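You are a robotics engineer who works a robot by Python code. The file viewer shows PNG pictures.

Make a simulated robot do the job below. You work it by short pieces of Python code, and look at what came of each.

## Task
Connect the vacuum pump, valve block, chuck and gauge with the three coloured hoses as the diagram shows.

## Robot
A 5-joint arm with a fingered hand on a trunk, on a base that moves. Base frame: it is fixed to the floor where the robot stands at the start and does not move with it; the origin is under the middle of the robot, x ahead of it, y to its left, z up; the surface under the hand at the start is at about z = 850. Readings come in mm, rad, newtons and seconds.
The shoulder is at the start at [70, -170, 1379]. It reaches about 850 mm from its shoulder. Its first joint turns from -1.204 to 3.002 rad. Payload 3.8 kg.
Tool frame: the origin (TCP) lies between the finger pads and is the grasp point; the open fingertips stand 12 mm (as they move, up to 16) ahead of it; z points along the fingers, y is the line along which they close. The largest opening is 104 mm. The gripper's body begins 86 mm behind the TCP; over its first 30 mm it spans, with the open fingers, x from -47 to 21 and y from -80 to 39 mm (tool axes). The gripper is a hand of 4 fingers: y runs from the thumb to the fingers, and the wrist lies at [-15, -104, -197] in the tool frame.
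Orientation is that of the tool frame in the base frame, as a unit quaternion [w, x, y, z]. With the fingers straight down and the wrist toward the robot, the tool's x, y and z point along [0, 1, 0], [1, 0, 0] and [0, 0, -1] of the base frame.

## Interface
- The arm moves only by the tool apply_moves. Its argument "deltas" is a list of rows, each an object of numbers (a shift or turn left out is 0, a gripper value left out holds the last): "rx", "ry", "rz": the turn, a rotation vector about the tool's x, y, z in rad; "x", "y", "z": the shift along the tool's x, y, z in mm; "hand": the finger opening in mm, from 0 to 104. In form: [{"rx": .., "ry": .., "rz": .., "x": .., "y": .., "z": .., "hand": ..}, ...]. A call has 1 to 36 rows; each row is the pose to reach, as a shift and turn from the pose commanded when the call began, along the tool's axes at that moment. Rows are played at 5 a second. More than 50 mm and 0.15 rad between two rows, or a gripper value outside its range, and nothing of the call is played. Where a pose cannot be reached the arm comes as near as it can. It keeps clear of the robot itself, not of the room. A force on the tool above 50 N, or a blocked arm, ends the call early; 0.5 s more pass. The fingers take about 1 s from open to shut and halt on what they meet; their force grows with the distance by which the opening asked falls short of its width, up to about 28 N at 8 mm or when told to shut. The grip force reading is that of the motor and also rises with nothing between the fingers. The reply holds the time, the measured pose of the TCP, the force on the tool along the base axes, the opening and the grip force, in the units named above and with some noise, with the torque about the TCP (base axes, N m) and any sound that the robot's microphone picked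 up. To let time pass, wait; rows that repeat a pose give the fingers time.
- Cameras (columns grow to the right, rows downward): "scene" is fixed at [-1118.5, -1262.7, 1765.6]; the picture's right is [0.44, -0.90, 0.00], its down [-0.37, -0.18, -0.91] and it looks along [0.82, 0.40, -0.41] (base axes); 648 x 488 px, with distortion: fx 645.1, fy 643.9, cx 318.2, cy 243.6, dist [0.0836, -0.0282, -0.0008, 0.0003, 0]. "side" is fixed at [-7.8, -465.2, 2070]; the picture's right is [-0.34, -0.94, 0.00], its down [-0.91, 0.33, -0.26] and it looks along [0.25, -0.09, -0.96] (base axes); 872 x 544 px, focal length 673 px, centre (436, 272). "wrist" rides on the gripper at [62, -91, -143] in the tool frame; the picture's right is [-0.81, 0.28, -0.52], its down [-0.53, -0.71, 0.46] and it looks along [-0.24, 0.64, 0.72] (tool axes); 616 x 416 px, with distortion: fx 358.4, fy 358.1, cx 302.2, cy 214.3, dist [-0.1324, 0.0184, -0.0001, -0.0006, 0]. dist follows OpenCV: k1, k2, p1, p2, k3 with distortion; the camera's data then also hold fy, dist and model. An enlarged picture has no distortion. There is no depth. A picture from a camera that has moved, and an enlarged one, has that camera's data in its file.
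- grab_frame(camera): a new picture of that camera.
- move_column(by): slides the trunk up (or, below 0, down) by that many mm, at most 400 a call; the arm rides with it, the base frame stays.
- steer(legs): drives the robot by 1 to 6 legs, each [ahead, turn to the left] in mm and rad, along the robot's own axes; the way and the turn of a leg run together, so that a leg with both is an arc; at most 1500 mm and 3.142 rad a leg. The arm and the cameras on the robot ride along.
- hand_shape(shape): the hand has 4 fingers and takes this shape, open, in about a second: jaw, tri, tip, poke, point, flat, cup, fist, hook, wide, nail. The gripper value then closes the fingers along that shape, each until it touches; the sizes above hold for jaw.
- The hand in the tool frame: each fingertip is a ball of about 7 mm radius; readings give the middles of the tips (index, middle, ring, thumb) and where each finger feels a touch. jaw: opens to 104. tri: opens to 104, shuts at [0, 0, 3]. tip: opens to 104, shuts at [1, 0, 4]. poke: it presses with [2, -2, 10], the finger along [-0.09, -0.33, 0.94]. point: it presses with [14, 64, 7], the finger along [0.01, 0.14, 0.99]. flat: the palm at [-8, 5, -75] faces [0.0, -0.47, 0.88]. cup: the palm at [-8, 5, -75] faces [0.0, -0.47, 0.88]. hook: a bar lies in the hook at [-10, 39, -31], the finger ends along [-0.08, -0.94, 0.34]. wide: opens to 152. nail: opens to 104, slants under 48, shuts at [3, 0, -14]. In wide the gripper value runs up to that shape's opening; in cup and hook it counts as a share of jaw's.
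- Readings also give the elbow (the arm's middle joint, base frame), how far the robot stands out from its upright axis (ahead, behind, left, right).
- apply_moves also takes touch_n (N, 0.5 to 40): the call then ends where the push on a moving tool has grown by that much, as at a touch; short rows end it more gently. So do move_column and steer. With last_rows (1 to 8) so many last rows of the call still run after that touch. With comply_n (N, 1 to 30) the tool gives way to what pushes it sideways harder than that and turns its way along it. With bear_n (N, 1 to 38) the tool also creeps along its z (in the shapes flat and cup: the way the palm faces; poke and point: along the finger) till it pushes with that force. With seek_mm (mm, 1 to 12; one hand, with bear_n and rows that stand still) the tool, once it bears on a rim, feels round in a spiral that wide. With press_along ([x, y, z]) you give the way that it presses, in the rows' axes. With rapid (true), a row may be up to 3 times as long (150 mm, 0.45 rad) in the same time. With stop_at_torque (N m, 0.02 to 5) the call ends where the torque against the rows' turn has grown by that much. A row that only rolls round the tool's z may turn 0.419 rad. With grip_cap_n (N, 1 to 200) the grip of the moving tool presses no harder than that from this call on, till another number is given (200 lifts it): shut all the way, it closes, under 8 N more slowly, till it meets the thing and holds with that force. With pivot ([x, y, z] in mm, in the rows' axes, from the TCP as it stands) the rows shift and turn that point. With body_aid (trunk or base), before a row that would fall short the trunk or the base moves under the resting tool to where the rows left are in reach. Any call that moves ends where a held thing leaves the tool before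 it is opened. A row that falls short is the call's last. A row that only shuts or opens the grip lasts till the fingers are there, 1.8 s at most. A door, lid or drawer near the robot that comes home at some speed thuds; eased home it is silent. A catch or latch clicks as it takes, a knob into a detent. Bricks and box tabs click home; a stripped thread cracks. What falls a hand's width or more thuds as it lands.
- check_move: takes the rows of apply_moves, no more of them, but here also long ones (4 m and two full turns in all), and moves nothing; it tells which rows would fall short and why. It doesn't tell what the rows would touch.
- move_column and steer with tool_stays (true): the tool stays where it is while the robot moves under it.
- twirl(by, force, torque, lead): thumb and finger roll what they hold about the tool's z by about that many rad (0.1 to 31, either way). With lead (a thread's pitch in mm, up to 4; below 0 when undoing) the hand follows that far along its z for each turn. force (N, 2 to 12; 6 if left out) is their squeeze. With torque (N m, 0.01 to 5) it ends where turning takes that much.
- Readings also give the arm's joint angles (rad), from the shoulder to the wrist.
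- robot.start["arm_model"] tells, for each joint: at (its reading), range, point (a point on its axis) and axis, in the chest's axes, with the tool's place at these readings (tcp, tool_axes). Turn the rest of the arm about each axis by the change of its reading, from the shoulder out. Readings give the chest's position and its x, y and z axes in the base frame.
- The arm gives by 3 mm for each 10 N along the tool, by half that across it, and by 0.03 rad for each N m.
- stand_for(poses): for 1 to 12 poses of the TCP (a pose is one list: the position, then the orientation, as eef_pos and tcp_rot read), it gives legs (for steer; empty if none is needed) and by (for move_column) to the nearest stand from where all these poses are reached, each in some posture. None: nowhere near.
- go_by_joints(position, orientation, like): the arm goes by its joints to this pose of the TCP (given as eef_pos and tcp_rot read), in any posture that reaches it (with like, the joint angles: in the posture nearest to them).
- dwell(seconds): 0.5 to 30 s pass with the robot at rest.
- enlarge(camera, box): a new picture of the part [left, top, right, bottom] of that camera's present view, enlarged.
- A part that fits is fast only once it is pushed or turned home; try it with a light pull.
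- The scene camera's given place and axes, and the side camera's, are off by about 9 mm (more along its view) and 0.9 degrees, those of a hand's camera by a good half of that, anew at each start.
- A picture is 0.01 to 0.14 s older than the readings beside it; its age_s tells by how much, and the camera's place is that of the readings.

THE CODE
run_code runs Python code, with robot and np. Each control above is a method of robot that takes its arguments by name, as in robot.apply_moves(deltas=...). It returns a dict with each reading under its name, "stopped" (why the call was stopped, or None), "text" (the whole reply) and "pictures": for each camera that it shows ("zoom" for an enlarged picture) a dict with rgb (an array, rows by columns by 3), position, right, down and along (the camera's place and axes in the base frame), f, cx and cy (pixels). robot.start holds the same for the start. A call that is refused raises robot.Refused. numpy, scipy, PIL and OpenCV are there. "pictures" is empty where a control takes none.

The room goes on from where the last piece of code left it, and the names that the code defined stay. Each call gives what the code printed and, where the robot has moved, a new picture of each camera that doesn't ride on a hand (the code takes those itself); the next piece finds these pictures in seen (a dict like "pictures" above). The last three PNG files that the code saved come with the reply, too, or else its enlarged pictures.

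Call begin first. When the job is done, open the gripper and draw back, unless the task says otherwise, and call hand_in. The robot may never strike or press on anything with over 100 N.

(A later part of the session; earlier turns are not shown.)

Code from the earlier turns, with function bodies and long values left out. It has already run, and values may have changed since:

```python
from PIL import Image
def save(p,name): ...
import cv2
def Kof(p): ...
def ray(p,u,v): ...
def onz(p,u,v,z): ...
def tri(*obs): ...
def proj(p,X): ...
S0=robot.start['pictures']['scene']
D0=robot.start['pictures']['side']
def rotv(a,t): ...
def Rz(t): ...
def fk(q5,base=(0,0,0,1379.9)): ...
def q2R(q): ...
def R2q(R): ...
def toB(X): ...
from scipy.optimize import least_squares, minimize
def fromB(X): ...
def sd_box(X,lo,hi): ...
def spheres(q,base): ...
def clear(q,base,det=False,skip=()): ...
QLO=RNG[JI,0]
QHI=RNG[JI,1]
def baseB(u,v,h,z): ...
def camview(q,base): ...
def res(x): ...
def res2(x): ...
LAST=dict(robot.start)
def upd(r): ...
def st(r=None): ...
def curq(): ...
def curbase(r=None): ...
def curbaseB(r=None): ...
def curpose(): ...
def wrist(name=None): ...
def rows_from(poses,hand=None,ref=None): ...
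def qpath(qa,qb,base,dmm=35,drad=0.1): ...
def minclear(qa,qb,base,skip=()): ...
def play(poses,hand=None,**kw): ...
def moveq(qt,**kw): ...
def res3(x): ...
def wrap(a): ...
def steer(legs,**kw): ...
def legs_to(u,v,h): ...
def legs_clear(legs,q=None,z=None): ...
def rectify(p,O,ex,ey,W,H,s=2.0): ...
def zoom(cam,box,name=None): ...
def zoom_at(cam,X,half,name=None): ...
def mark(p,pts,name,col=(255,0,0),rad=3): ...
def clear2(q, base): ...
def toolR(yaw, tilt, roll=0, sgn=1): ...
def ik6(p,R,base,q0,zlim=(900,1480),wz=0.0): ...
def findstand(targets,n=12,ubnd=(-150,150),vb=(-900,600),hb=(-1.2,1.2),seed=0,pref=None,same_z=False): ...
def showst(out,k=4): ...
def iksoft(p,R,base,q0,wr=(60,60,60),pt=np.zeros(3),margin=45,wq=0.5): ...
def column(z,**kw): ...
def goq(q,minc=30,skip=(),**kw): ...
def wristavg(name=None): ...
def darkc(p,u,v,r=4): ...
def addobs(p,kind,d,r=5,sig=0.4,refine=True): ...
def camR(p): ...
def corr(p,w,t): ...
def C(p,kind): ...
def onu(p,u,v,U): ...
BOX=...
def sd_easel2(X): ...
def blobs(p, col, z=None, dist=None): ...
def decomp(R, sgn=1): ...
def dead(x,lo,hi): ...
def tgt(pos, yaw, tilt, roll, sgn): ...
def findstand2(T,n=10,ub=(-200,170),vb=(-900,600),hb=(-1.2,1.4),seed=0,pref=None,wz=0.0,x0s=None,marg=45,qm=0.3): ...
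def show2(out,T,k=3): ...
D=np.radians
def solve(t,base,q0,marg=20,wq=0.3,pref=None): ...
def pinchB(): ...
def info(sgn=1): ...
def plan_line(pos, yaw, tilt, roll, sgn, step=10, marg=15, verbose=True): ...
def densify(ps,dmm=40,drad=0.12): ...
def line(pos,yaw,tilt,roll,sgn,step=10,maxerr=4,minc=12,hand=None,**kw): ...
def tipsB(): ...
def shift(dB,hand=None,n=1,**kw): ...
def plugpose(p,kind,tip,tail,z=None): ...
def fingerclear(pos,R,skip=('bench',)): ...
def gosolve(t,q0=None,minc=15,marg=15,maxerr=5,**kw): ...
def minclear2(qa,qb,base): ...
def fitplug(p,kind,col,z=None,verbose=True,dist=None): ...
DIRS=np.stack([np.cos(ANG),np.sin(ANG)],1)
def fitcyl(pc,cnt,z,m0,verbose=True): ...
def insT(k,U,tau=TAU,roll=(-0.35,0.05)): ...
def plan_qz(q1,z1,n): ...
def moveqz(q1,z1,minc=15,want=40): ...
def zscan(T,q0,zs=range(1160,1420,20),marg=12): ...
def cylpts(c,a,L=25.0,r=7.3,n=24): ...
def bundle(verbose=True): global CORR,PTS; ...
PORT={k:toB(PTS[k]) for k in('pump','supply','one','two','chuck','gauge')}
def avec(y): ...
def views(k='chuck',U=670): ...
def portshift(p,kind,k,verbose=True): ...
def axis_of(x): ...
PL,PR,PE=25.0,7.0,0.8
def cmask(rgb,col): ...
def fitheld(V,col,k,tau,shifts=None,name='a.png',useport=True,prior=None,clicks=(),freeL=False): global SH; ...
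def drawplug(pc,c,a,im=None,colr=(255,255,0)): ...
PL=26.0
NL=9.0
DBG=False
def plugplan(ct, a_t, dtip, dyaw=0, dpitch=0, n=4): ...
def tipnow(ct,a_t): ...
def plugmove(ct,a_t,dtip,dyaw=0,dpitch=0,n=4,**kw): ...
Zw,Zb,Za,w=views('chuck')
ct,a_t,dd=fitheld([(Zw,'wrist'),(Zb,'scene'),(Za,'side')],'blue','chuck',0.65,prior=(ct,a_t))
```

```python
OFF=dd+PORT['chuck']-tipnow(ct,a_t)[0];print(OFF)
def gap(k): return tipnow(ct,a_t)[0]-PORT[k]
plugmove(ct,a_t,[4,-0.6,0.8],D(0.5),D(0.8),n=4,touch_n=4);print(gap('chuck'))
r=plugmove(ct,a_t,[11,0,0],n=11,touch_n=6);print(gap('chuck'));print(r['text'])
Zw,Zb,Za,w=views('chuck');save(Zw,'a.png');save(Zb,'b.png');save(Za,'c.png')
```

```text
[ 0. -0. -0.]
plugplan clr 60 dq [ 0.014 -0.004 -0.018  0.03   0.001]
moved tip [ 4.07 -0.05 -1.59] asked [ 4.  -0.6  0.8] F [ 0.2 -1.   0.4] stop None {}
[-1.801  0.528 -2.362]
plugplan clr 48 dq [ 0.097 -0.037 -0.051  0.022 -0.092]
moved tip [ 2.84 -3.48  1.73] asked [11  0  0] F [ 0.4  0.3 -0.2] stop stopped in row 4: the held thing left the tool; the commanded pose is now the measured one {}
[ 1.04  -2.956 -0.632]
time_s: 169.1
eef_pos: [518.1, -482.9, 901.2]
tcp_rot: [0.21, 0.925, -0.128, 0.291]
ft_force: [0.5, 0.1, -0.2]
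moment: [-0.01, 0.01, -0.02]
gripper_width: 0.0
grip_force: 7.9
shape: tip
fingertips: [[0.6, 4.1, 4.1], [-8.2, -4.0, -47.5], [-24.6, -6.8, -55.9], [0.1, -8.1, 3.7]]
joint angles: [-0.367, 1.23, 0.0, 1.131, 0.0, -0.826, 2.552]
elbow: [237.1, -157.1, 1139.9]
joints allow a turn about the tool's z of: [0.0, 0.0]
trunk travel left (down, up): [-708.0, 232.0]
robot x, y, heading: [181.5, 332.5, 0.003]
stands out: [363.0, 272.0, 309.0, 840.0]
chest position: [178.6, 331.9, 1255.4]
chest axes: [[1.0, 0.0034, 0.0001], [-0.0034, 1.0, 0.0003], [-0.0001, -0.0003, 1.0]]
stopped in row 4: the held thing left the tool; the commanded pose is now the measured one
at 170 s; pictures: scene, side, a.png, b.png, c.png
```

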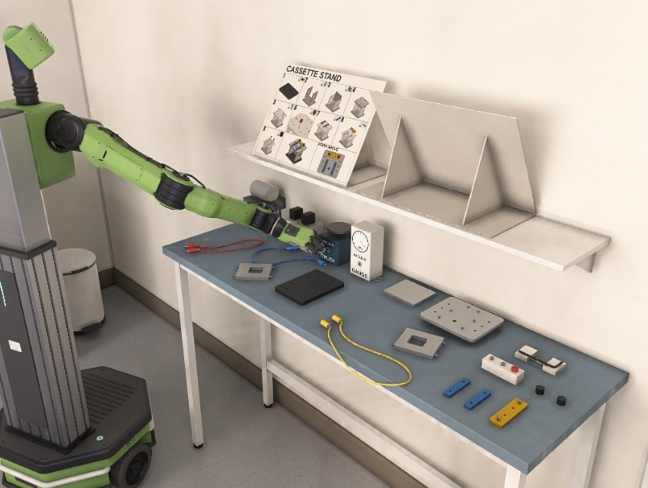

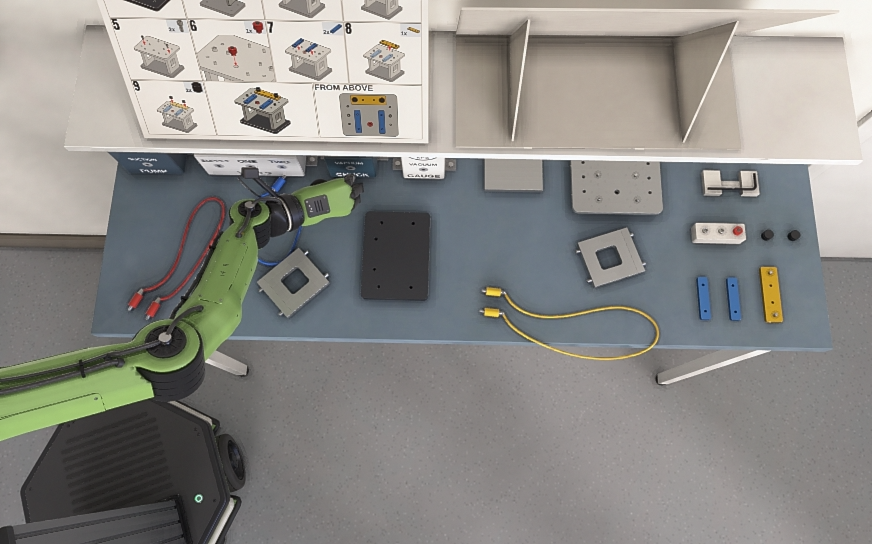

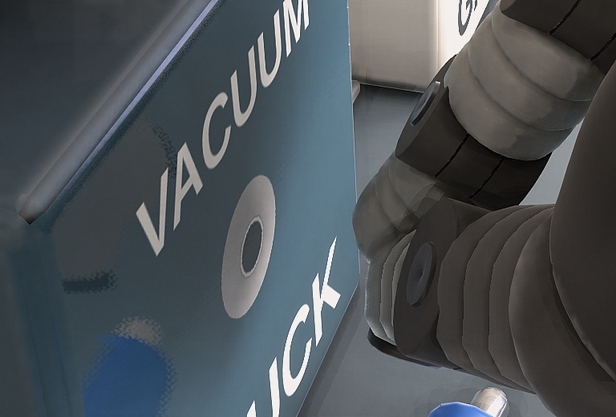

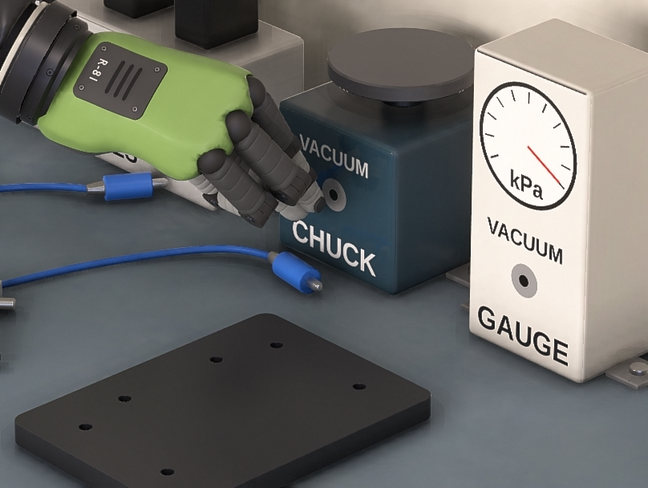

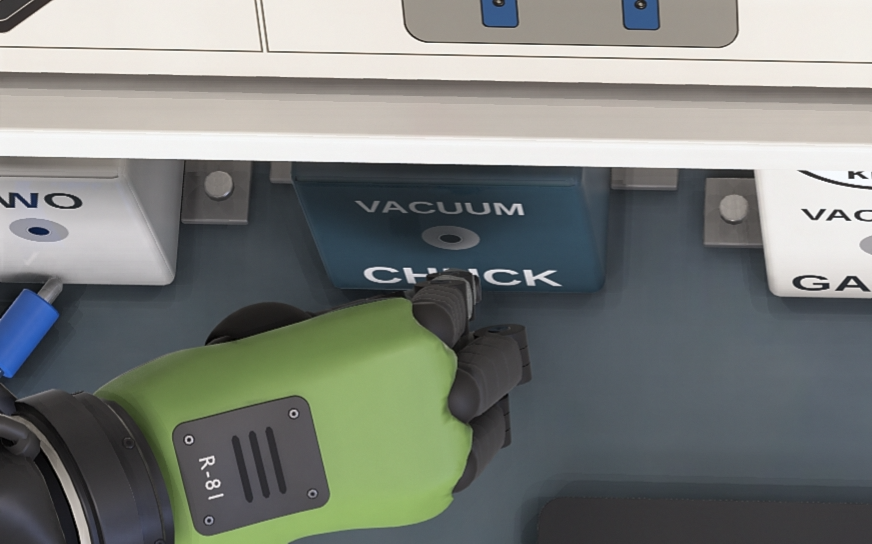

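```python
plugmove(ct,a_t,[-20,0,0],n=4)
def meanpose(n=3):
    ps=[];qs=[];js=[]
    for i in range(n):
        r=upd(robot.dwell(seconds=0.5));ps.append(tipnow(ct,a_t)[0]);js.append(curq())
    return np.mean(ps,0),np.std(ps,0),np.mean(js,0)
m0,s0,j0=meanpose(5);print(m0,s0)
for d in [[2,0,0]]*4+[[0,1,0]]*3+[[0,-1,0]]*3+[[0,0,1]]*3+[[0,0,-1]]*3:
    rows=plugplan(ct,a_t,d,n=2);r=upd(robot.apply_moves(deltas=rows));t1=tipnow(ct,a_t)[0];m1,s1,j1=meanpose(2)
    print('   asked',d,'got',(m1-m0).round(2),'first',(t1-m0).round(2),'dq',(j1-j0).round(3),'z',curbase()[3]);m0,j0=m1,j1
```

```text
plugplan clr 57 dq [-0.184  0.076  0.085 -0.04   0.181]
moved tip [-20.41   1.41   2.08] asked [-20   0   0] F [ 0.1 -0.2  0.6] stop None {}
[ 661.667 -260.561  896.901] [0.    0.    0.049]
plugplan clr 59 dq [ 0.019 -0.008 -0.008  0.004 -0.019]
   asked [2, 0, 0] got [ 2.09  1.62 -2.18] first [ 2.19  1.5  -2.13] dq [ 0.032 -0.015 -0.01   0.004 -0.033] z 1255.4
plugplan clr 59 dq [ 0.019 -0.008 -0.008  0.004 -0.019]
   asked [2, 0, 0] got [ 0.36 -1.94  0.7 ] first [ 0.36 -2.2   0.55] dq [ 0.01  -0.005 -0.007  0.005 -0.012] z 1255.4
plugplan clr 60 dq [ 0.019 -0.008 -0.008  0.004 -0.019]
   asked [2, 0, 0] got [ 2.51  0.73 -0.11] first [ 2.63  0.99 -0.26] dq [ 0.021 -0.007 -0.011  0.005 -0.021] z 1255.4
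plugplan clr 62 dq [ 0.019 -0.008 -0.008  0.004 -0.019]
   asked [2, 0, 0] got [ 1.84 -0.42  0.29] first [ 1.75 -0.28  0.03] dq [ 0.013 -0.007 -0.003 -0.001 -0.014] z 1255.4
plugplan clr 61 dq [-0.002  0.001  0.004 -0.004  0.002]
   asked [0, 1, 0] got [-0.24  0.99 -0.89] first [-0.07  1.11 -0.84] dq [ 0.007 -0.003 -0.002  0.    -0.007] z 1255.4
plugplan clr 62 dq [-0.002  0.001  0.004 -0.004  0.002]
   asked [0, 1, 0] got [0.06 0.15 0.5 ] first [-0.02  0.06  0.45] dq [-0.004  0.003  0.005 -0.004  0.003] z 1255.4
plugplan clr 62 dq [-0.002  0.001  0.004 -0.004  0.002]
   asked [0, 1, 0] got [1.93 2.46 1.31] first [1.96 2.35 1.46] dq [-0.005  0.003  0.007 -0.005  0.007] z 1255.4
plugplan clr 62 dq [ 0.002 -0.001 -0.004  0.004 -0.002]
   asked [0, -1, 0] got [-1.03 -0.39 -1.1 ] first [ 0.07 -0.17 -0.15] dq [ 0.003 -0.002 -0.003  0.002 -0.003] z 1255.4
plugplan clr 62 dq [ 0.002 -0.001 -0.004  0.004 -0.002]
   asked [0, -1, 0] got [ 0.89 -2.83  0.09] first [ 1.08 -2.77  0.14] dq [ 0.007 -0.003 -0.009  0.007 -0.007] z 1255.4
plugplan clr 62 dq [ 0.002 -0.001 -0.004  0.004 -0.002]
   asked [0, -1, 0] got [ 0.1  -0.33 -0.19] first [ 0.17 -0.15  0.05] dq [ 0.002 -0.002 -0.002  0.001 -0.004] z 1255.4
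plugplan clr 62 dq [-0.004  0.003  0.003 -0.003  0.004]
   asked [0, 0, 1] got [-0.38  0.25  0.33] first [-0.48  0.21  0.43] dq [-0.002  0.003  0.     0.     0.004] z 1255.4
plugplan clr 63 dq [-0.004  0.003  0.003 -0.003  0.004]
   asked [0, 0, 1] got [ 0.11 -0.33  0.62] first [ 0.11 -0.33  0.62] dq [-0.001  0.001  0.     0.     0.001] z 1255.4
plugplan clr 63 dq [-0.004  0.004  0.003 -0.003  0.004]
   asked [0, 0, 1] got [-1.04  0.78  1.61] first [-1.    0.69  1.56] dq [-0.011  0.006  0.011 -0.007  0.011] z 1255.4
plugplan clr 63 dq [ 0.004 -0.004 -0.003  0.003 -0.004]
   asked [0, 0, -1] got [ 1.15  0.93 -0.02] first [ 1.15  0.93 -0.07] dq [ 0.007 -0.004 -0.005  0.004 -0.007] z 1255.4
plugplan clr 63 dq [ 0.004 -0.004 -0.003  0.003 -0.004]
   asked [0, 0, -1] got [-0.49 -1.77 -1.71] first [-0.58 -1.81 -1.86] dq [ 0.004 -0.003 -0.007  0.007 -0.005] z 1255.4
plugplan clr 62 dq [ 0.004 -0.004 -0.003  0.003 -0.004]
   asked [0, 0, -1] got [-0.01 -1.44 -0.15] first [-0.04 -1.37 -0.29] dq [ 0.008 -0.006 -0.004  0.002 -0.009] z 1255.4
at 206 s; pictures: scene, side
```

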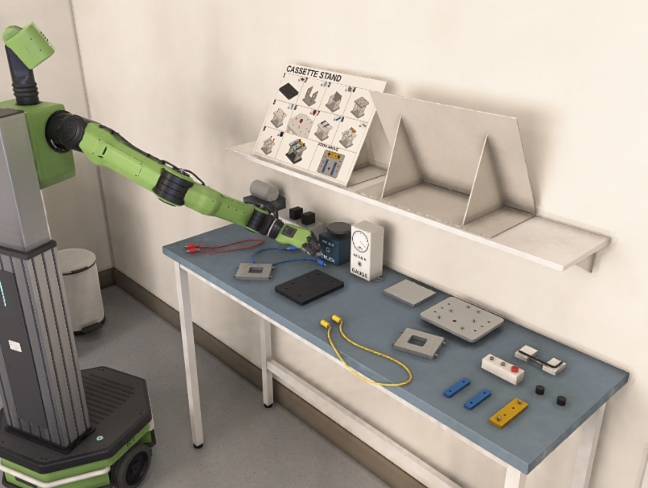

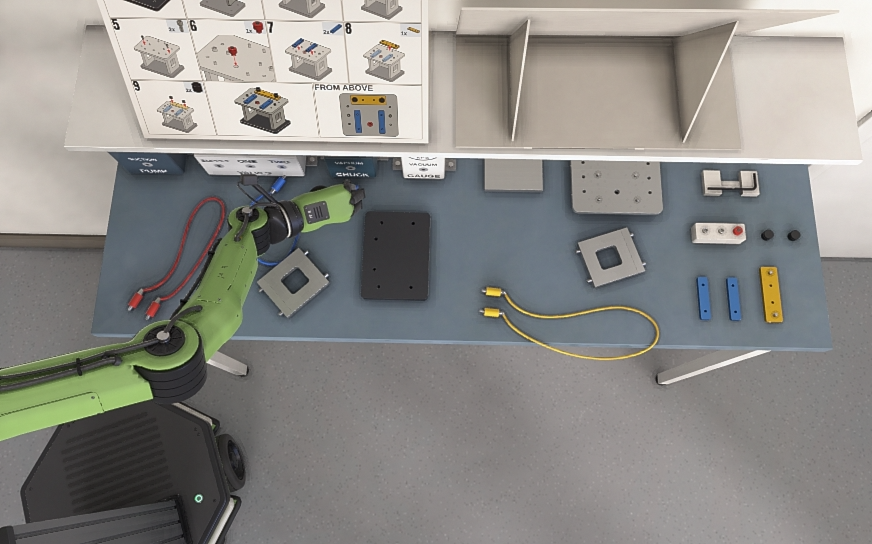

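```python
p,R=curpose();XT=p+R@np.array([3,22,-12.])
def boxat(cam,X):
    pp={'scene':S0,'side':D0}[cam];H,W=pp['rgb'].shape[:2];c=proj(C(pp,cam),X)[0];hw=W/12;hh=H/12;return [c[0]-hw,c[1]-hh,c[0]+hw,c[1]+hh]
BX={c:boxat(c,XT) for c in('scene','side')}
def gray(p): return cv2.GaussianBlur(p['rgb'].astype(np.float32).mean(2),(0,0),1.0)
def mk_templ(X,half=(16,22)):
    T_={}
    for c,h_ in zip(('scene','side'),half):
        z=zoom(c,BX[c]);u=proj(C(z,c),X)[0];ui=np.round(u).astype(int);T_[c]=(gray(z)[ui[1]-h_:ui[1]+h_+1,ui[0]-h_:ui[0]+h_+1],u-ui,h_,ui)
    return T_
def track(T_):
    obs=[]
    for c in('scene','side'):
        z=zoom(c,BX[c]);t,fr,h_,ui=T_[c];m=cv2.matchTemplate(gray(z),t,cv2.TM_CCOEFF_NORMED)
        mm=np.full_like(m,-1);mm[ui[1]-h_-60:ui[1]-h_+60,ui[0]-h_-60:ui[0]-h_+60]=m[ui[1]-h_-60:ui[1]-h_+60,ui[0]-h_-60:ui[0]-h_+60];y,x=np.unravel_index(mm.argmax(),m.shape)
        sx=0.5*(m[y,x-1]-m[y,x+1])/(m[y,x-1]-2*m[y,x]+m[y,x+1]);sy=0.5*(m[y-1,x]-m[y+1,x])/(m[y-1,x]-2*m[y,x]+m[y+1,x])
        obs.append((C(z,c),x+sx+h_+fr[0],y+sy+h_+fr[1]))
    X,e=tri(*obs);return toB(X),e
TT=mk_templ(XT)
Image.fromarray(np.hstack([cv2.resize(TT[c][0],(200,200)) for c in TT]).astype(np.uint8)).save('a.png')
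def rd(): p,R=curpose();return toB(p+R@np.array([3,22,-12.]))
c0,_=track(TT);r0=rd();cmd=np.zeros(3);LOG=[]
for d in [[0,1,0]]*4+[[0,-1,0]]*4+[[0,0,1]]*4+[[0,0,-1]]*4+[[1.5,0,0]]*4+[[-1.5,0,0]]*4:
    p,R=curpose();dl=R.T@fromB(d)
    import io,contextlib
    with contextlib.redirect_stdout(io.StringIO()): rows=plugplan(np.array([3,22,-12.])-(PL/2+NL)*a_t,a_t,d,n=1)
    r=upd(robot.apply_moves(deltas=rows));upd(robot.dwell(seconds=0.5));cmd+=d;c1,e=track(TT)
    print('cmd',cmd,'cam-cmd',(c1-c0-cmd).round(2),'read-cmd',(rd()-r0-cmd).round(2),e,curq(),curbase()[3])
```

```text
cmd [0. 1. 0.] cam-cmd [-0.63 -0.63  1.36] read-cmd [ 0.07  1.13 -0.43] [0.0, 0.0] [-0.475  1.276  1.185 -0.853  2.653] 1255.4
cmd [0. 2. 0.] cam-cmd [-0.64 -1.62  1.34] read-cmd [ 0.01 -0.   -0.43] [0.0, 0.0] [-0.475  1.276  1.185 -0.853  2.653] 1255.4
cmd [0. 3. 0.] cam-cmd [-1.64 -2.77  1.97] read-cmd [-0.07  1.97 -0.43] [0.8, 0.8] [-0.48   1.278  1.192 -0.859  2.658] 1255.4
cmd [0. 4. 0.] cam-cmd [-2.03 -3.5   1.98] read-cmd [-0.35  0.32 -1.33] [1.2, 1.2] [-0.48   1.278  1.196 -0.862  2.658] 1255.4
cmd [0. 3. 0.] cam-cmd [-2.04 -2.54  2.05] read-cmd [-0.26  1.36 -1.23] [1.2, 1.2] [-0.48   1.278  1.196 -0.862  2.658] 1255.4
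cmd [0. 2. 0.] cam-cmd [-1.3  -1.38  0.54] read-cmd [-1.49  1.64 -0.56] [1.0, 1.0] [-0.48   1.278  1.192 -0.857  2.66 ] 1255.4
cmd [0. 1. 0.] cam-cmd [-0.97 -0.64  0.67] read-cmd [ 0.04  2.58 -0.46] [0.6, 0.6] [-0.476  1.276  1.187 -0.853  2.655] 1255.4
cmd [0. 0. 0.] cam-cmd [-0.14  0.39 -0.11] read-cmd [-0.54  1.75 -0.76] [0.1, 0.1] [-0.471  1.272  1.18  -0.848  2.649] 1255.4
cmd [0. 0. 1.] cam-cmd [-0.3   0.04 -0.44] read-cmd [-0.79  1.11 -1.85] [0.0, 0.0] [-0.475  1.276  1.182 -0.85   2.653] 1255.4
cmd [0. 0. 2.] cam-cmd [-0.69  0.09 -0.24] read-cmd [-0.13  2.27 -2.05] [0.1, 0.1] [-0.476  1.278  1.185 -0.852  2.656] 1255.4
cmd [0. 0. 3.] cam-cmd [-1.34 -0.24  0.68] read-cmd [-0.75  1.97 -0.81] [0.2, 0.2] [-0.489  1.286  1.19  -0.855  2.669] 1255.4
cmd [0. 0. 4.] cam-cmd [-1.35 -0.77  0.82] read-cmd [ 0.07  1.79 -0.88] [0.4, 0.4] [-0.49   1.288  1.19  -0.855  2.672] 1255.4
cmd [0. 0. 3.] cam-cmd [-1.26 -0.68  0.9 ] read-cmd [ 0.1   0.81 -0.02] [0.3, 0.3] [-0.489  1.286  1.189 -0.853  2.669] 1255.4
cmd [0. 0. 2.] cam-cmd [-0.66 -0.52  0.17] read-cmd [ 0.54  0.91 -1.03] [0.2, 0.2] [-0.48   1.281  1.183 -0.85   2.66 ] 1255.4
cmd [0. 0. 1.] cam-cmd [-0.62  0.33  0.34] read-cmd [ 0.37  1.49 -0.9 ] [0.0, 0.0] [-0.476  1.278  1.185 -0.852  2.655] 1255.4
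cmd [0. 0. 0.] cam-cmd [-0.38  0.24  0.74] read-cmd [ 0.48  1.21 -0.2 ] [0.0, 0.0] [-0.473  1.276  1.182 -0.85   2.651] 1255.4
cmd [1.5 0.  0. ] cam-cmd [-1.4   0.19  0.09] read-cmd [ 0.3   2.49 -1.2 ] [0.2, 0.2] [-0.466  1.271  1.178 -0.843  2.651] 1255.4
cmd [3. 0. 0.] cam-cmd [-1.93 -0.22  0.75] read-cmd [ 1.    2.65 -0.93] [0.7, 0.7] [-0.445  1.264  1.169 -0.841  2.63 ] 1255.4
cmd [4.5 0.  0. ] cam-cmd [-0.82  0.4   0.11] read-cmd [0.03 1.57 0.08] [0.3, 0.3] [-0.429  1.257  1.161 -0.838  2.615] 1255.4
cmd [6. 0. 0.] cam-cmd [  3.44  17.35 -13.59] read-cmd [0.82 2.13 0.09] [6.2, 6.2] [-0.424  1.255  1.161 -0.838  2.609] 1255.4
cmd [4.5 0.  0. ] cam-cmd [-1.38 -0.08  0.19] read-cmd [ 0.99  1.4  -0.71] [0.3, 0.3] [-0.433  1.258  1.161 -0.836  2.616] 1255.4
cmd [3. 0. 0.] cam-cmd [-2.24 -0.34  0.66] read-cmd [-0.03  1.82 -1.21] [0.6, 0.6] [-0.45   1.265  1.171 -0.841  2.635] 1255.4
cmd [1.5 0.  0. ] cam-cmd [-1.49 -0.05  0.94] read-cmd [-0.13  2.22 -0.6 ] [0.4, 0.4] [-0.466  1.272  1.178 -0.845  2.651] 1255.4
cmd [0. 0. 0.] cam-cmd [ 0.19  0.33 -0.59] read-cmd [ 0.3   2.33 -0.48] [0.1, 0.1] [-0.473  1.274  1.178 -0.841  2.658] 1255.4
at 247 s; pictures: scene, side, a.png
```

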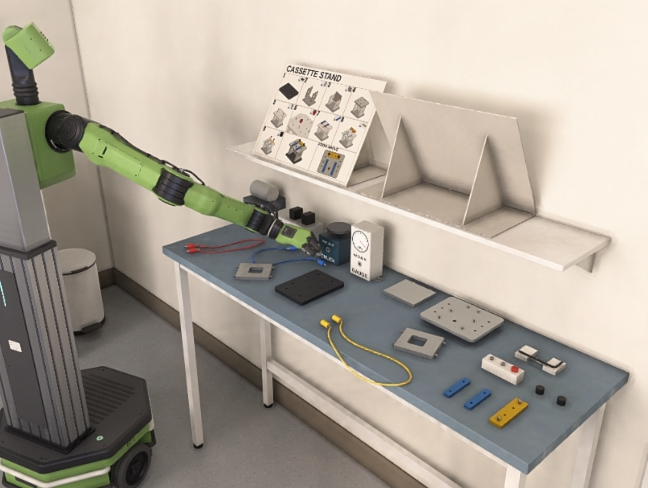

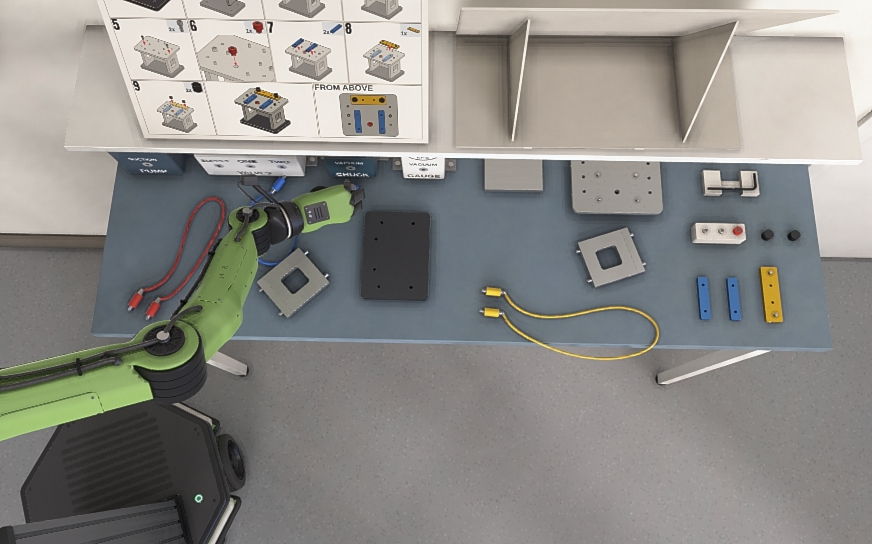

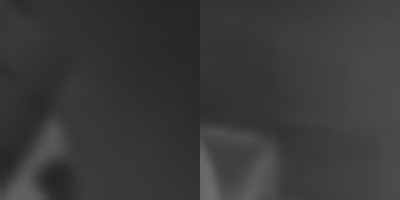

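```python
def cylpts(c,a,L=25.5,r=7.0,n=24):
    a=a/np.linalg.norm(a);e1=np.cross(a,[0.1,0.2,1.]);e1/=np.linalg.norm(e1);e2=np.cross(a,e1);t=np.linspace(0,2*np.pi,n,endpoint=False)
    ring=r*(np.outer(np.cos(t),e1)+np.outer(np.sin(t),e2));return np.vstack([c+a*L/2+ring,c-a*L/2+ring])
ZP=857.7
r=upd(robot.apply_moves(deltas=[{'hand':24}]))
line([600,-120,935],D(-10),(0.55,0.8),(-0.5,0.1),1,step=15)
Za=zoom_at('side',fromB([620,-190,860]),80,'c.png');BL=fitplug(Za,'side','blue')
Zb=zoom_at('scene',fromB([620,-190,880]),54,'b.png');fitplug(Zb,'scene','blue');w=wrist('a.png')
```

```text
plan n 11 err 0.0 clr 63 dq 0.11 end ytr [-0.175  0.719 -0.402] q [-0.57  1.32  1.82 -1.62  2.8 ]
t 252.5 stop None pinch [ 600.1 -121.   934.5] ytr [-0.172  0.713 -0.405] F [-0.1 -0.9 -0.6] w 23.7 g 0.1 q [-0.57  1.32  1.82 -1.62  2.79] z 1255.4 clr 75
plug [ 662.2 -115.2  857.7] yaw -32.6 rms 0.49 grow 1.38 [317, 0]
plug [ 656.8 -256.4  857.7] yaw -98.7 rms 0.41 grow 1.34 [365, 0]
plug [ 661.9 -115.4  857.7] yaw -33.2 rms 0.49 grow 0.45 [0, 162]
plug [ 657.6 -255.7  857.7] yaw -99.0 rms 0.54 grow 0.93 [81, 0]
at 252 s; pictures: scene, side, c.png, b.png, a.png
```

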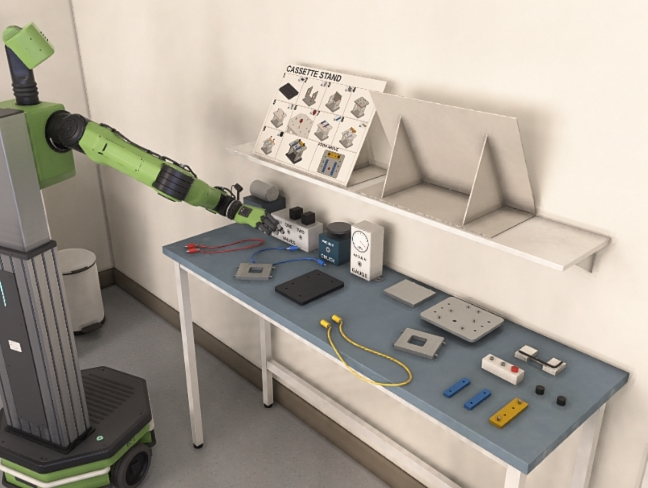

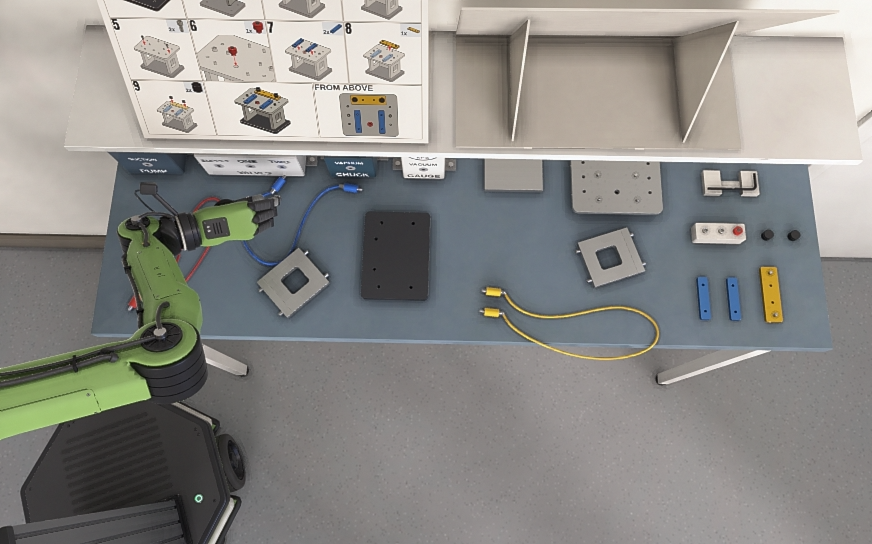

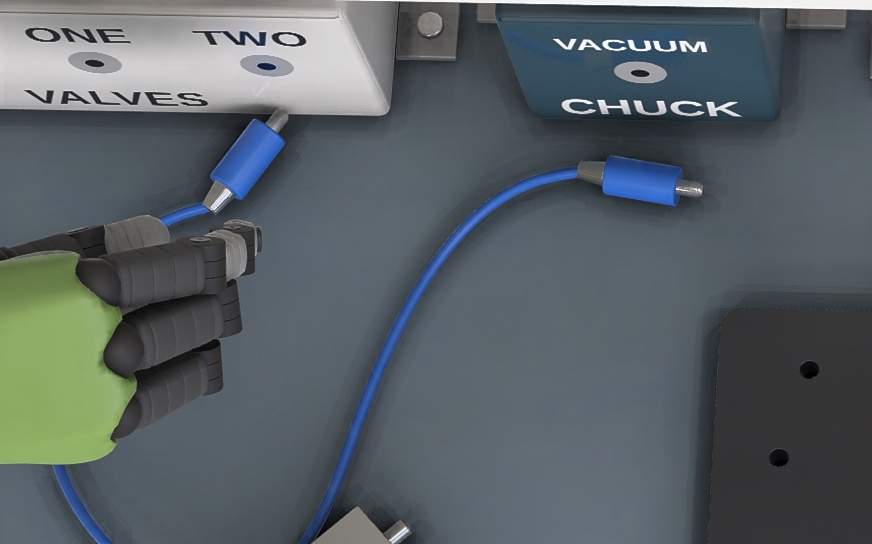

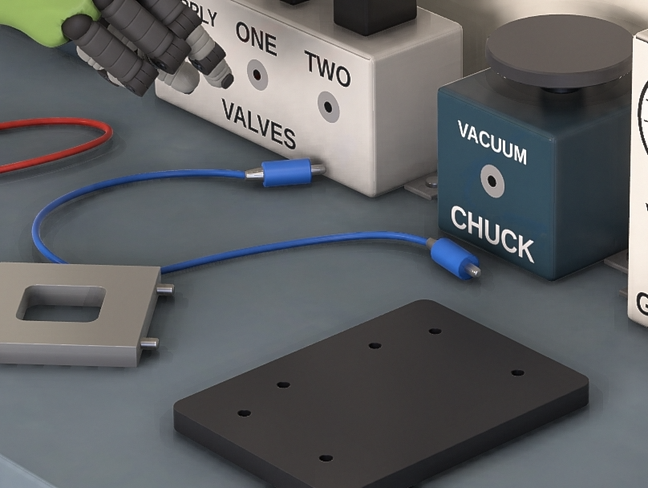

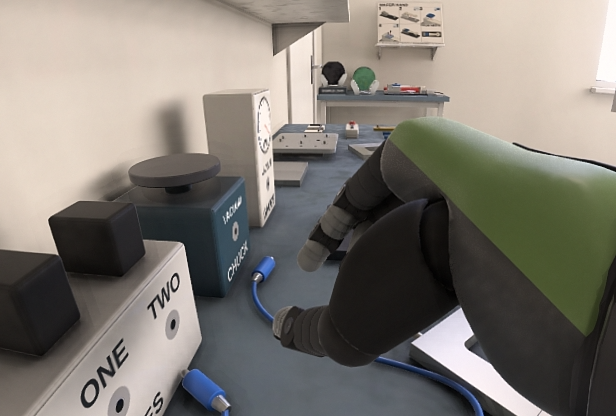

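```python
BOX['valve']=([681,-166,850],[770,34,938]);BOX['chuck']=([681,-303,850],[770,-214,962]);BOX['gauge']=([681,-435,850],[760,-357,1015]);BOX['pump']=([681,68,850],[785,184,955]);BOX['knobs']=([693,-145,938],[750,-52,972])
for back in (3,6,8):
  for yw in (-33,-22):
    c=np.array([662.2,-115.2,858.5])-back*avec(D(-33));print(back,yw,fingerclear(c,toolR(D(yw),0.72,0,1)))
c=np.array([662.2,-115.2,858.5])-6*avec(D(-33))
zscan([tgt(c,D(-28),(0.65,0.75),0,1)],[0.07,0.86,1.34,-1.7,2.68],range(1240,1340,20))
```

```text
3 -33 [24. 37. 50.  4.  1.  7. 56. 47. 50. 29. 40. 27. 46.]
3 -22 [21. 33. 46.  7.  8. 17. 56. 52. 46. 42. 61. 35. 61.]
6 -33 [26. 40. 53.  6.  4.  9. 56. 50. 49. 31. 42. 28. 47.]
6 -22 [23. 36. 48. 10. 11. 20. 56. 54. 45. 45. 63. 37. 63.]
8 -33 [28. 41. 55.  8.  5. 11. 55. 52. 48. 33. 44. 28. 48.]
8 -22 [25. 38. 50. 11. 13. 21. 55. 56. 43. 46. 65. 37. 64.]
1240  | [-0.01  0.93  1.44 -1.54  2.64] e0.0 c33 [-0.49  0.74 -0.  ]
1260  | [ 0.04  0.9   1.36 -1.52  2.57] e0.0 c28 [-0.49  0.68 -0.  ]
1280  | [ 0.06  0.87  1.3  -1.48  2.55] e2.2 c25 [-0.48  0.64  0.01]
1300  | [ 0.06  0.85  1.25 -1.42  2.55] e6.1 c24 [-0.48  0.63  0.03]
1320  | [ 0.07  0.83  1.2  -1.36  2.54] e10.1 c24 [-0.47  0.62  0.05]
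at 252 s; pictures: none, as the robot has not moved
```

```python
c=np.array([662.2,-115.2,858.5])-3*avec(D(-33))
r=upd(robot.apply_moves(deltas=[{'hand':19}]));print(r['gripper_width'],r['fingertips'])
line([c[0]-12,c[1]+2,890],D(-28),(0.66,0.76),(-0.2,0.02),1,step=10,touch_n=5)
line([c[0]-1,c[1],872],D(-28),(0.66,0.76),(-0.06,0.02),1,step=5,touch_n=3)
line([c[0],c[1],855.5],D(-28),(0.66,0.76),(-0.01,0.02),1,step=2,touch_n=3.5);print(LAST.get('touch'),tipsB())
w=wrist('a.png');Zb=zoom_at('scene',fromB([640,-120,880]),54,'b.png')
```

```text
16.3 [[0.8, 15.5, 4.6], [-10.0, -3.9, -46.5], [-25.1, -7.2, -56.1], [0.3, -18.3, 2.9]]
plan n 7 err 0.0 clr 18 dq 0.10 end ytr [-0.489  0.76  -0.036] q [-0.06  0.97  1.52 -1.6   2.67]
t 256.3 stop None pinch [ 649.  -110.7  889.4] ytr [-0.488  0.767 -0.029] F [-0.1 -0.4 -0.4] w 16.2 g 0.1 q [-0.06  0.97  1.52 -1.59  2.68] z 1255.4 clr 19
plan n 5 err 0.0 clr 19 dq 0.02 end ytr [-0.489  0.76   0.018] q [-0.02  0.94  1.43 -1.51  2.67]
t 257.7 stop None pinch [ 657.4 -114.1  872.8] ytr [-0.49   0.757  0.011] F [-0.5 -0.5  0.3] w 16.2 g 0.2 q [-0.02  0.94  1.44 -1.52  2.67] z 1255.4 clr 23
plan n 9 err 0.0 clr 24 dq 0.01 end ytr [-0.489  0.712  0.02 ] q [ 0.02  0.9   1.37 -1.49  2.62]
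STOPPED stopped in row 9: the force on the tool changed by as much as was asked; the commanded pose now lies on the row's line, as far along as the tool got
t 260.1 stop stopped in row 9: the force on the tool changed by as much as was asked; the commanded pose now lies on the row's line, as far along as the tool got pinch [ 659.1 -113.5  860.3] ytr [-0.487  0.725  0.022] F [ 0.2 -0.3  1.4] w 19.4 g 0.2 q [ 0.01  0.91  1.39 -1.5   2.63] z 1255.4 clr 29
[[-4.8, 17.2, 11.3], None, None, None] [[ 652.784 -127.713  859.147]
 [ 667.262  -97.166  860.832]]
at 260 s; pictures: scene, side, a.png, b.png
```

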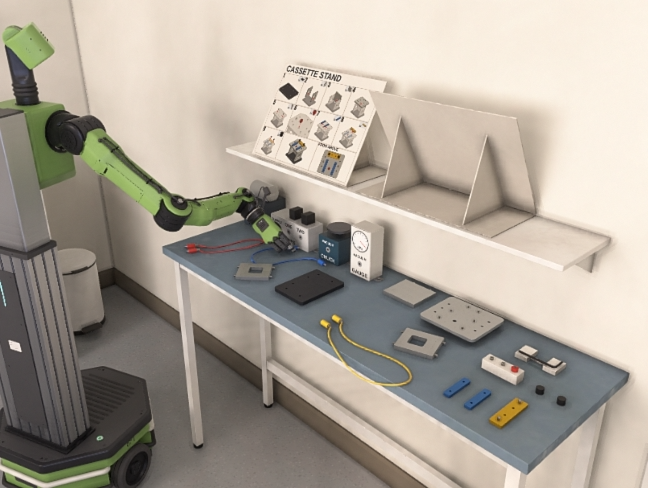

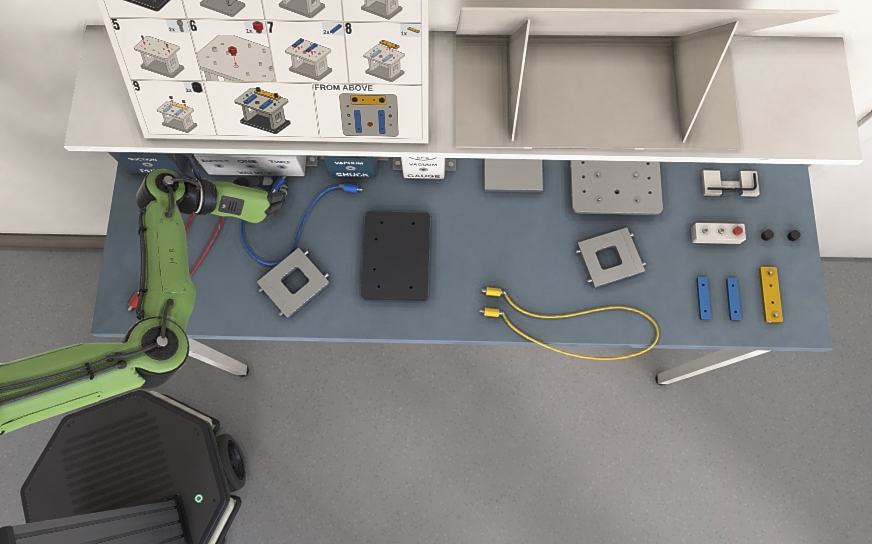

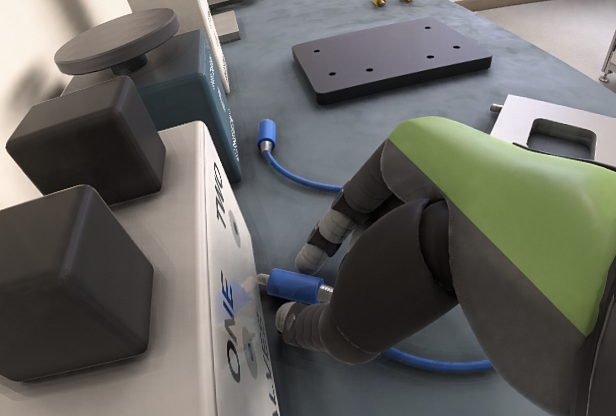

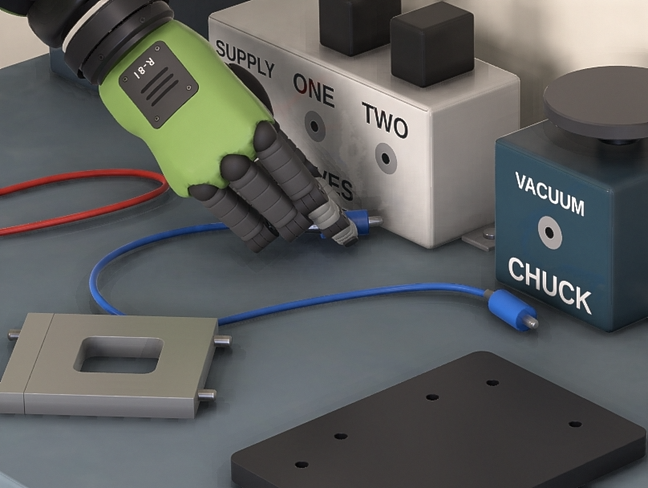

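```python
r=upd(robot.apply_moves(deltas=[{'hand':0}],grip_cap_n=10));info();print(r['fingertips'],r.get('touch'))
r=upd(robot.apply_moves(deltas=[{'hand':0}]*3,grip_cap_n=200));info();print(r['fingertips'],r.get('touch'))
line([648,-108,865],D(-24),(0.68,0.76),(-0.05,0.02),1,step=5);print(LAST['fingertips'],LAST.get('touch'))
line([648,-105,866],0,(0.72,0.73),(-0.3,0.05),1,step=5);print(LAST['fingertips'],LAST.get('touch'))
Zw,Zb,Za,w=views('two')
ct,a_t,dd=fitheld([(Zw,'wrist'),(Zb,'scene'),(Za,'side')],'blue','two',0.72)
```

```text
t 261.0 stop None pinch [ 658.9 -113.6  860. ] ytr [-0.49   0.726  0.021] F [-0.2 -0.3  4.3] w 6.7 g 10.1 q [ 0.01  0.91  1.39 -1.5   2.63] z 1255.4 clr 29
[[1.3, 11.0, 4.0], [-9.5, -4.3, -47.2], [-25.4, -7.3, -56.1], [-0.5, -13.8, 3.5]] [[1.7, 6.7, 6.0], None, None, [-1.9, -9.2, 5.2]]
t 262.1 stop None pinch [ 658.7 -113.6  860.1] ytr [-0.49   0.726  0.021] F [-1.3 -0.8  2.9] w 5.6 g 28.0 q [ 0.01  0.91  1.39 -1.5   2.63] z 1255.4 clr 30
[[0.8, 9.8, 3.6], [-8.8, -3.4, -56.5], [-25.4, -5.2, -65.3], [1.3, -10.6, 2.6]] [[-0.1, 6.7, 5.0], None, None, [0.0, -5.6, 3.0]]
plan n 3 err 0.0 clr 30 dq 0.03 end ytr [-0.419  0.693 -0.048] q [-0.05  0.94  1.47 -1.53  2.59]
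t 263.2 stop None pinch [ 649.4 -106.6  867.3] ytr [-0.415  0.693 -0.049] F [ 2.5 -3.5  9.3] w 6.4 g 5.3 q [-0.05  0.94  1.47 -1.53  2.58] z 1255.6 clr 31
[[4.7, 2.1, 2.3], [-7.8, -1.8, -58.4], [-24.6, -4.0, -66.1], [0.7, -6.7, 0.6]] [[-0.6, 1.6, 6.5], None, None, None]
plan n 7 err 0.0 clr 36 dq 0.07 end ytr [-0.     0.72  -0.132] q [-0.42  1.14  1.59 -1.15  2.68]
t 265.4 stop None pinch [ 647.8 -105.1  865.7] ytr [ 0.001  0.717 -0.13 ] F [ 0.2 -3.  10.4] w 4.6 g 4.6 q [-0.41  1.14  1.59 -1.15  2.67] z 1255.3 clr 40
[[0.9, 7.0, 2.9], [-8.1, -3.9, -50.5], [-25.1, -7.4, -58.2], [2.3, -6.1, 1.8]] [[-1.3, 4.8, 8.4], None, None, [-0.8, -2.8, 4.6]]
wrist port offset px [-23.1 -23.1] mm [-3. -3.] contrast 0
scene port offset px [ 0.2 -0.3] mm [ 0.09 -0.18] contrast 77
side port offset px [1.4 0.6] mm [0.45 0.2 ] contrast 76
centre tool [-0.35 -0.04 13.15] axis tool [0.735 0.04  0.676] tau 0.744 | yaw -2.4 pitch -1.2 deg L 26.0 tip-port [ -6.82  20.73 -37.97]
at 266 s; pictures: scene, side, a.png
```

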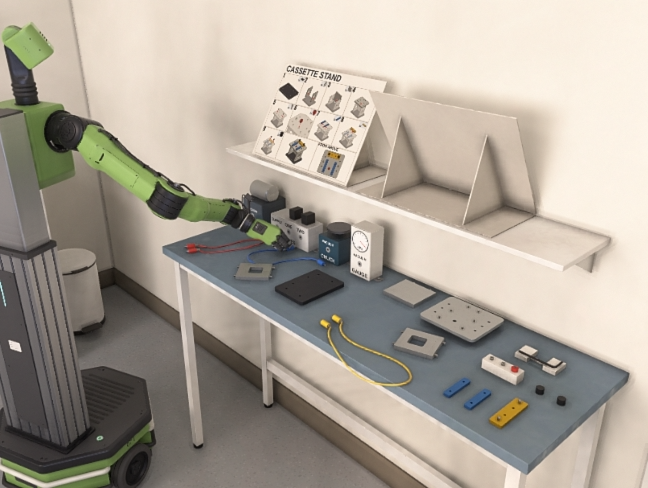

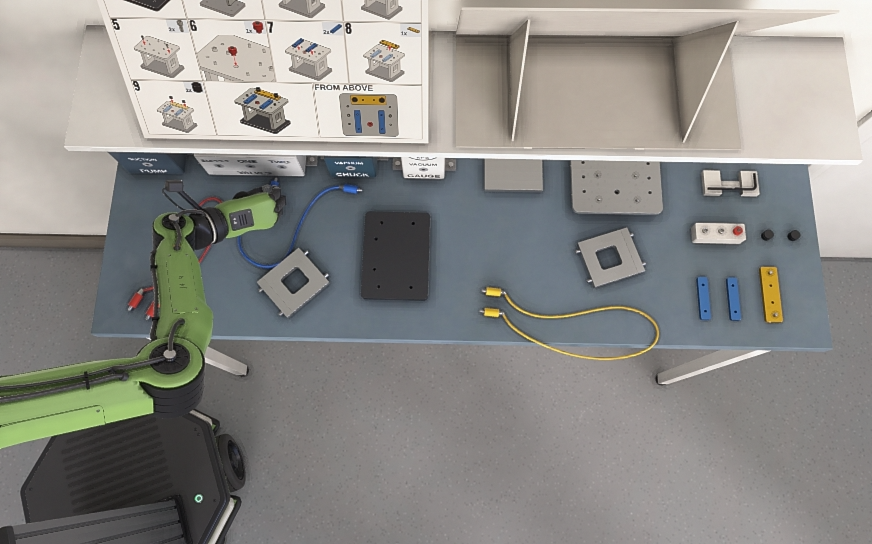

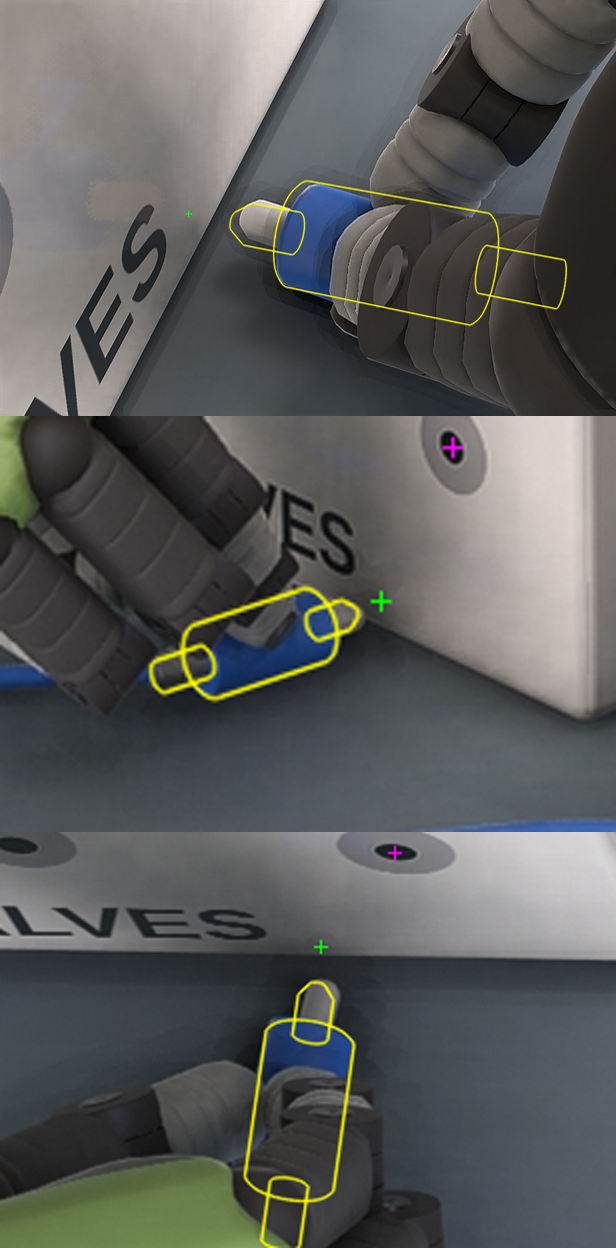

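```python
r=upd(robot.apply_moves(deltas=[{'hand':10},{'hand':16},{'hand':22}],grip_cap_n=8));info()
line([625,-105,905],0,(0.45,0.55),(-0.35,0.05),1,step=10)
r=upd(robot.hand_shape(shape='nail'));print(r['gripper_width'],r['fingertips']);ims=[]
for h in (44,30,22,14):
    r=upd(robot.apply_moves(deltas=[{'hand':h}]));print(h,r['gripper_width'],r['fingertips']);ims.append(zoom('wrist',[220,190,430,332+40])['rgb'])
ims=[cv2.resize(i,(616,416)) for i in ims]
Image.fromarray(np.vstack([np.hstack(ims[:2]),np.hstack(ims[2:])])).save('a.png')
Zb=zoom_at('scene',fromB([640,-120,900]),54,'b.png');Za=zoom_at('side',fromB([620,-150,860]),80,'c.png');BL=fitplug(Za,'side','blue');fitplug(Zb,'scene','blue')
```

```text
t 268.5 stop None pinch [ 648.2 -105.8  865.4] ytr [-0.     0.72  -0.131] F [-0.2 -0.2  1. ] w 19.4 g 0.1 q [-0.42  1.14  1.59 -1.15  2.68] z 1255.8 clr 41
plan n 5 err 0.7 clr 48 dq 0.07 end ytr [-0.001  0.551 -0.353] q [-0.41  1.19  1.73 -1.47  2.48]
t 270.0 stop None pinch [ 624.3 -105.5  901.4] ytr [-0.003  0.544 -0.35 ] F [-0.4  0.4 -1.2] w 19.4 g 0.0 q [-0.41  1.18  1.72 -1.46  2.47] z 1255.8 clr 63
103.2 [[0.9, 57.3, 2.6], [-8.0, -4.0, -46.6], [-25.5, -6.8, -55.6], [-0.9, -58.6, 1.2]]
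44 46.6 [[1.0, 28.1, -13.9], [-9.6, -4.4, -48.1], [-25.5, -6.8, -55.6], [0.2, -30.0, -12.5]]
30 28.9 [[1.7, 20.4, -14.3], [-9.6, -4.4, -48.1], [-25.5, -6.8, -55.6], [2.1, -22.7, -14.8]]
22 21.6 [[3.1, 18.0, -13.7], [-8.2, -4.6, -46.4], [-25.5, -7.4, -54.5], [1.4, -18.7, -14.4]]
14 14.2 [[2.9, 14.1, -13.7], [-9.3, -3.6, -48.4], [-24.9, -7.2, -55.3], [2.3, -14.5, -15.1]]
plug [ 662.8 -109.3  857.7] yaw 147.3 rms 3.85 grow -0.30 [0, 0]
plug [ 654.2 -255.9  857.7] yaw -98.7 rms 0.46 grow 1.26 [372, 0]
plug [ 661.5 -109.4  857.7] yaw -30.2 rms 0.50 grow 0.70 [165, 0]
plug [ 654.9 -255.5  857.7] yaw -98.6 rms 0.52 grow 0.78 [87, 0]
at 276 s; pictures: scene, side, a.png, b.png, c.png
```

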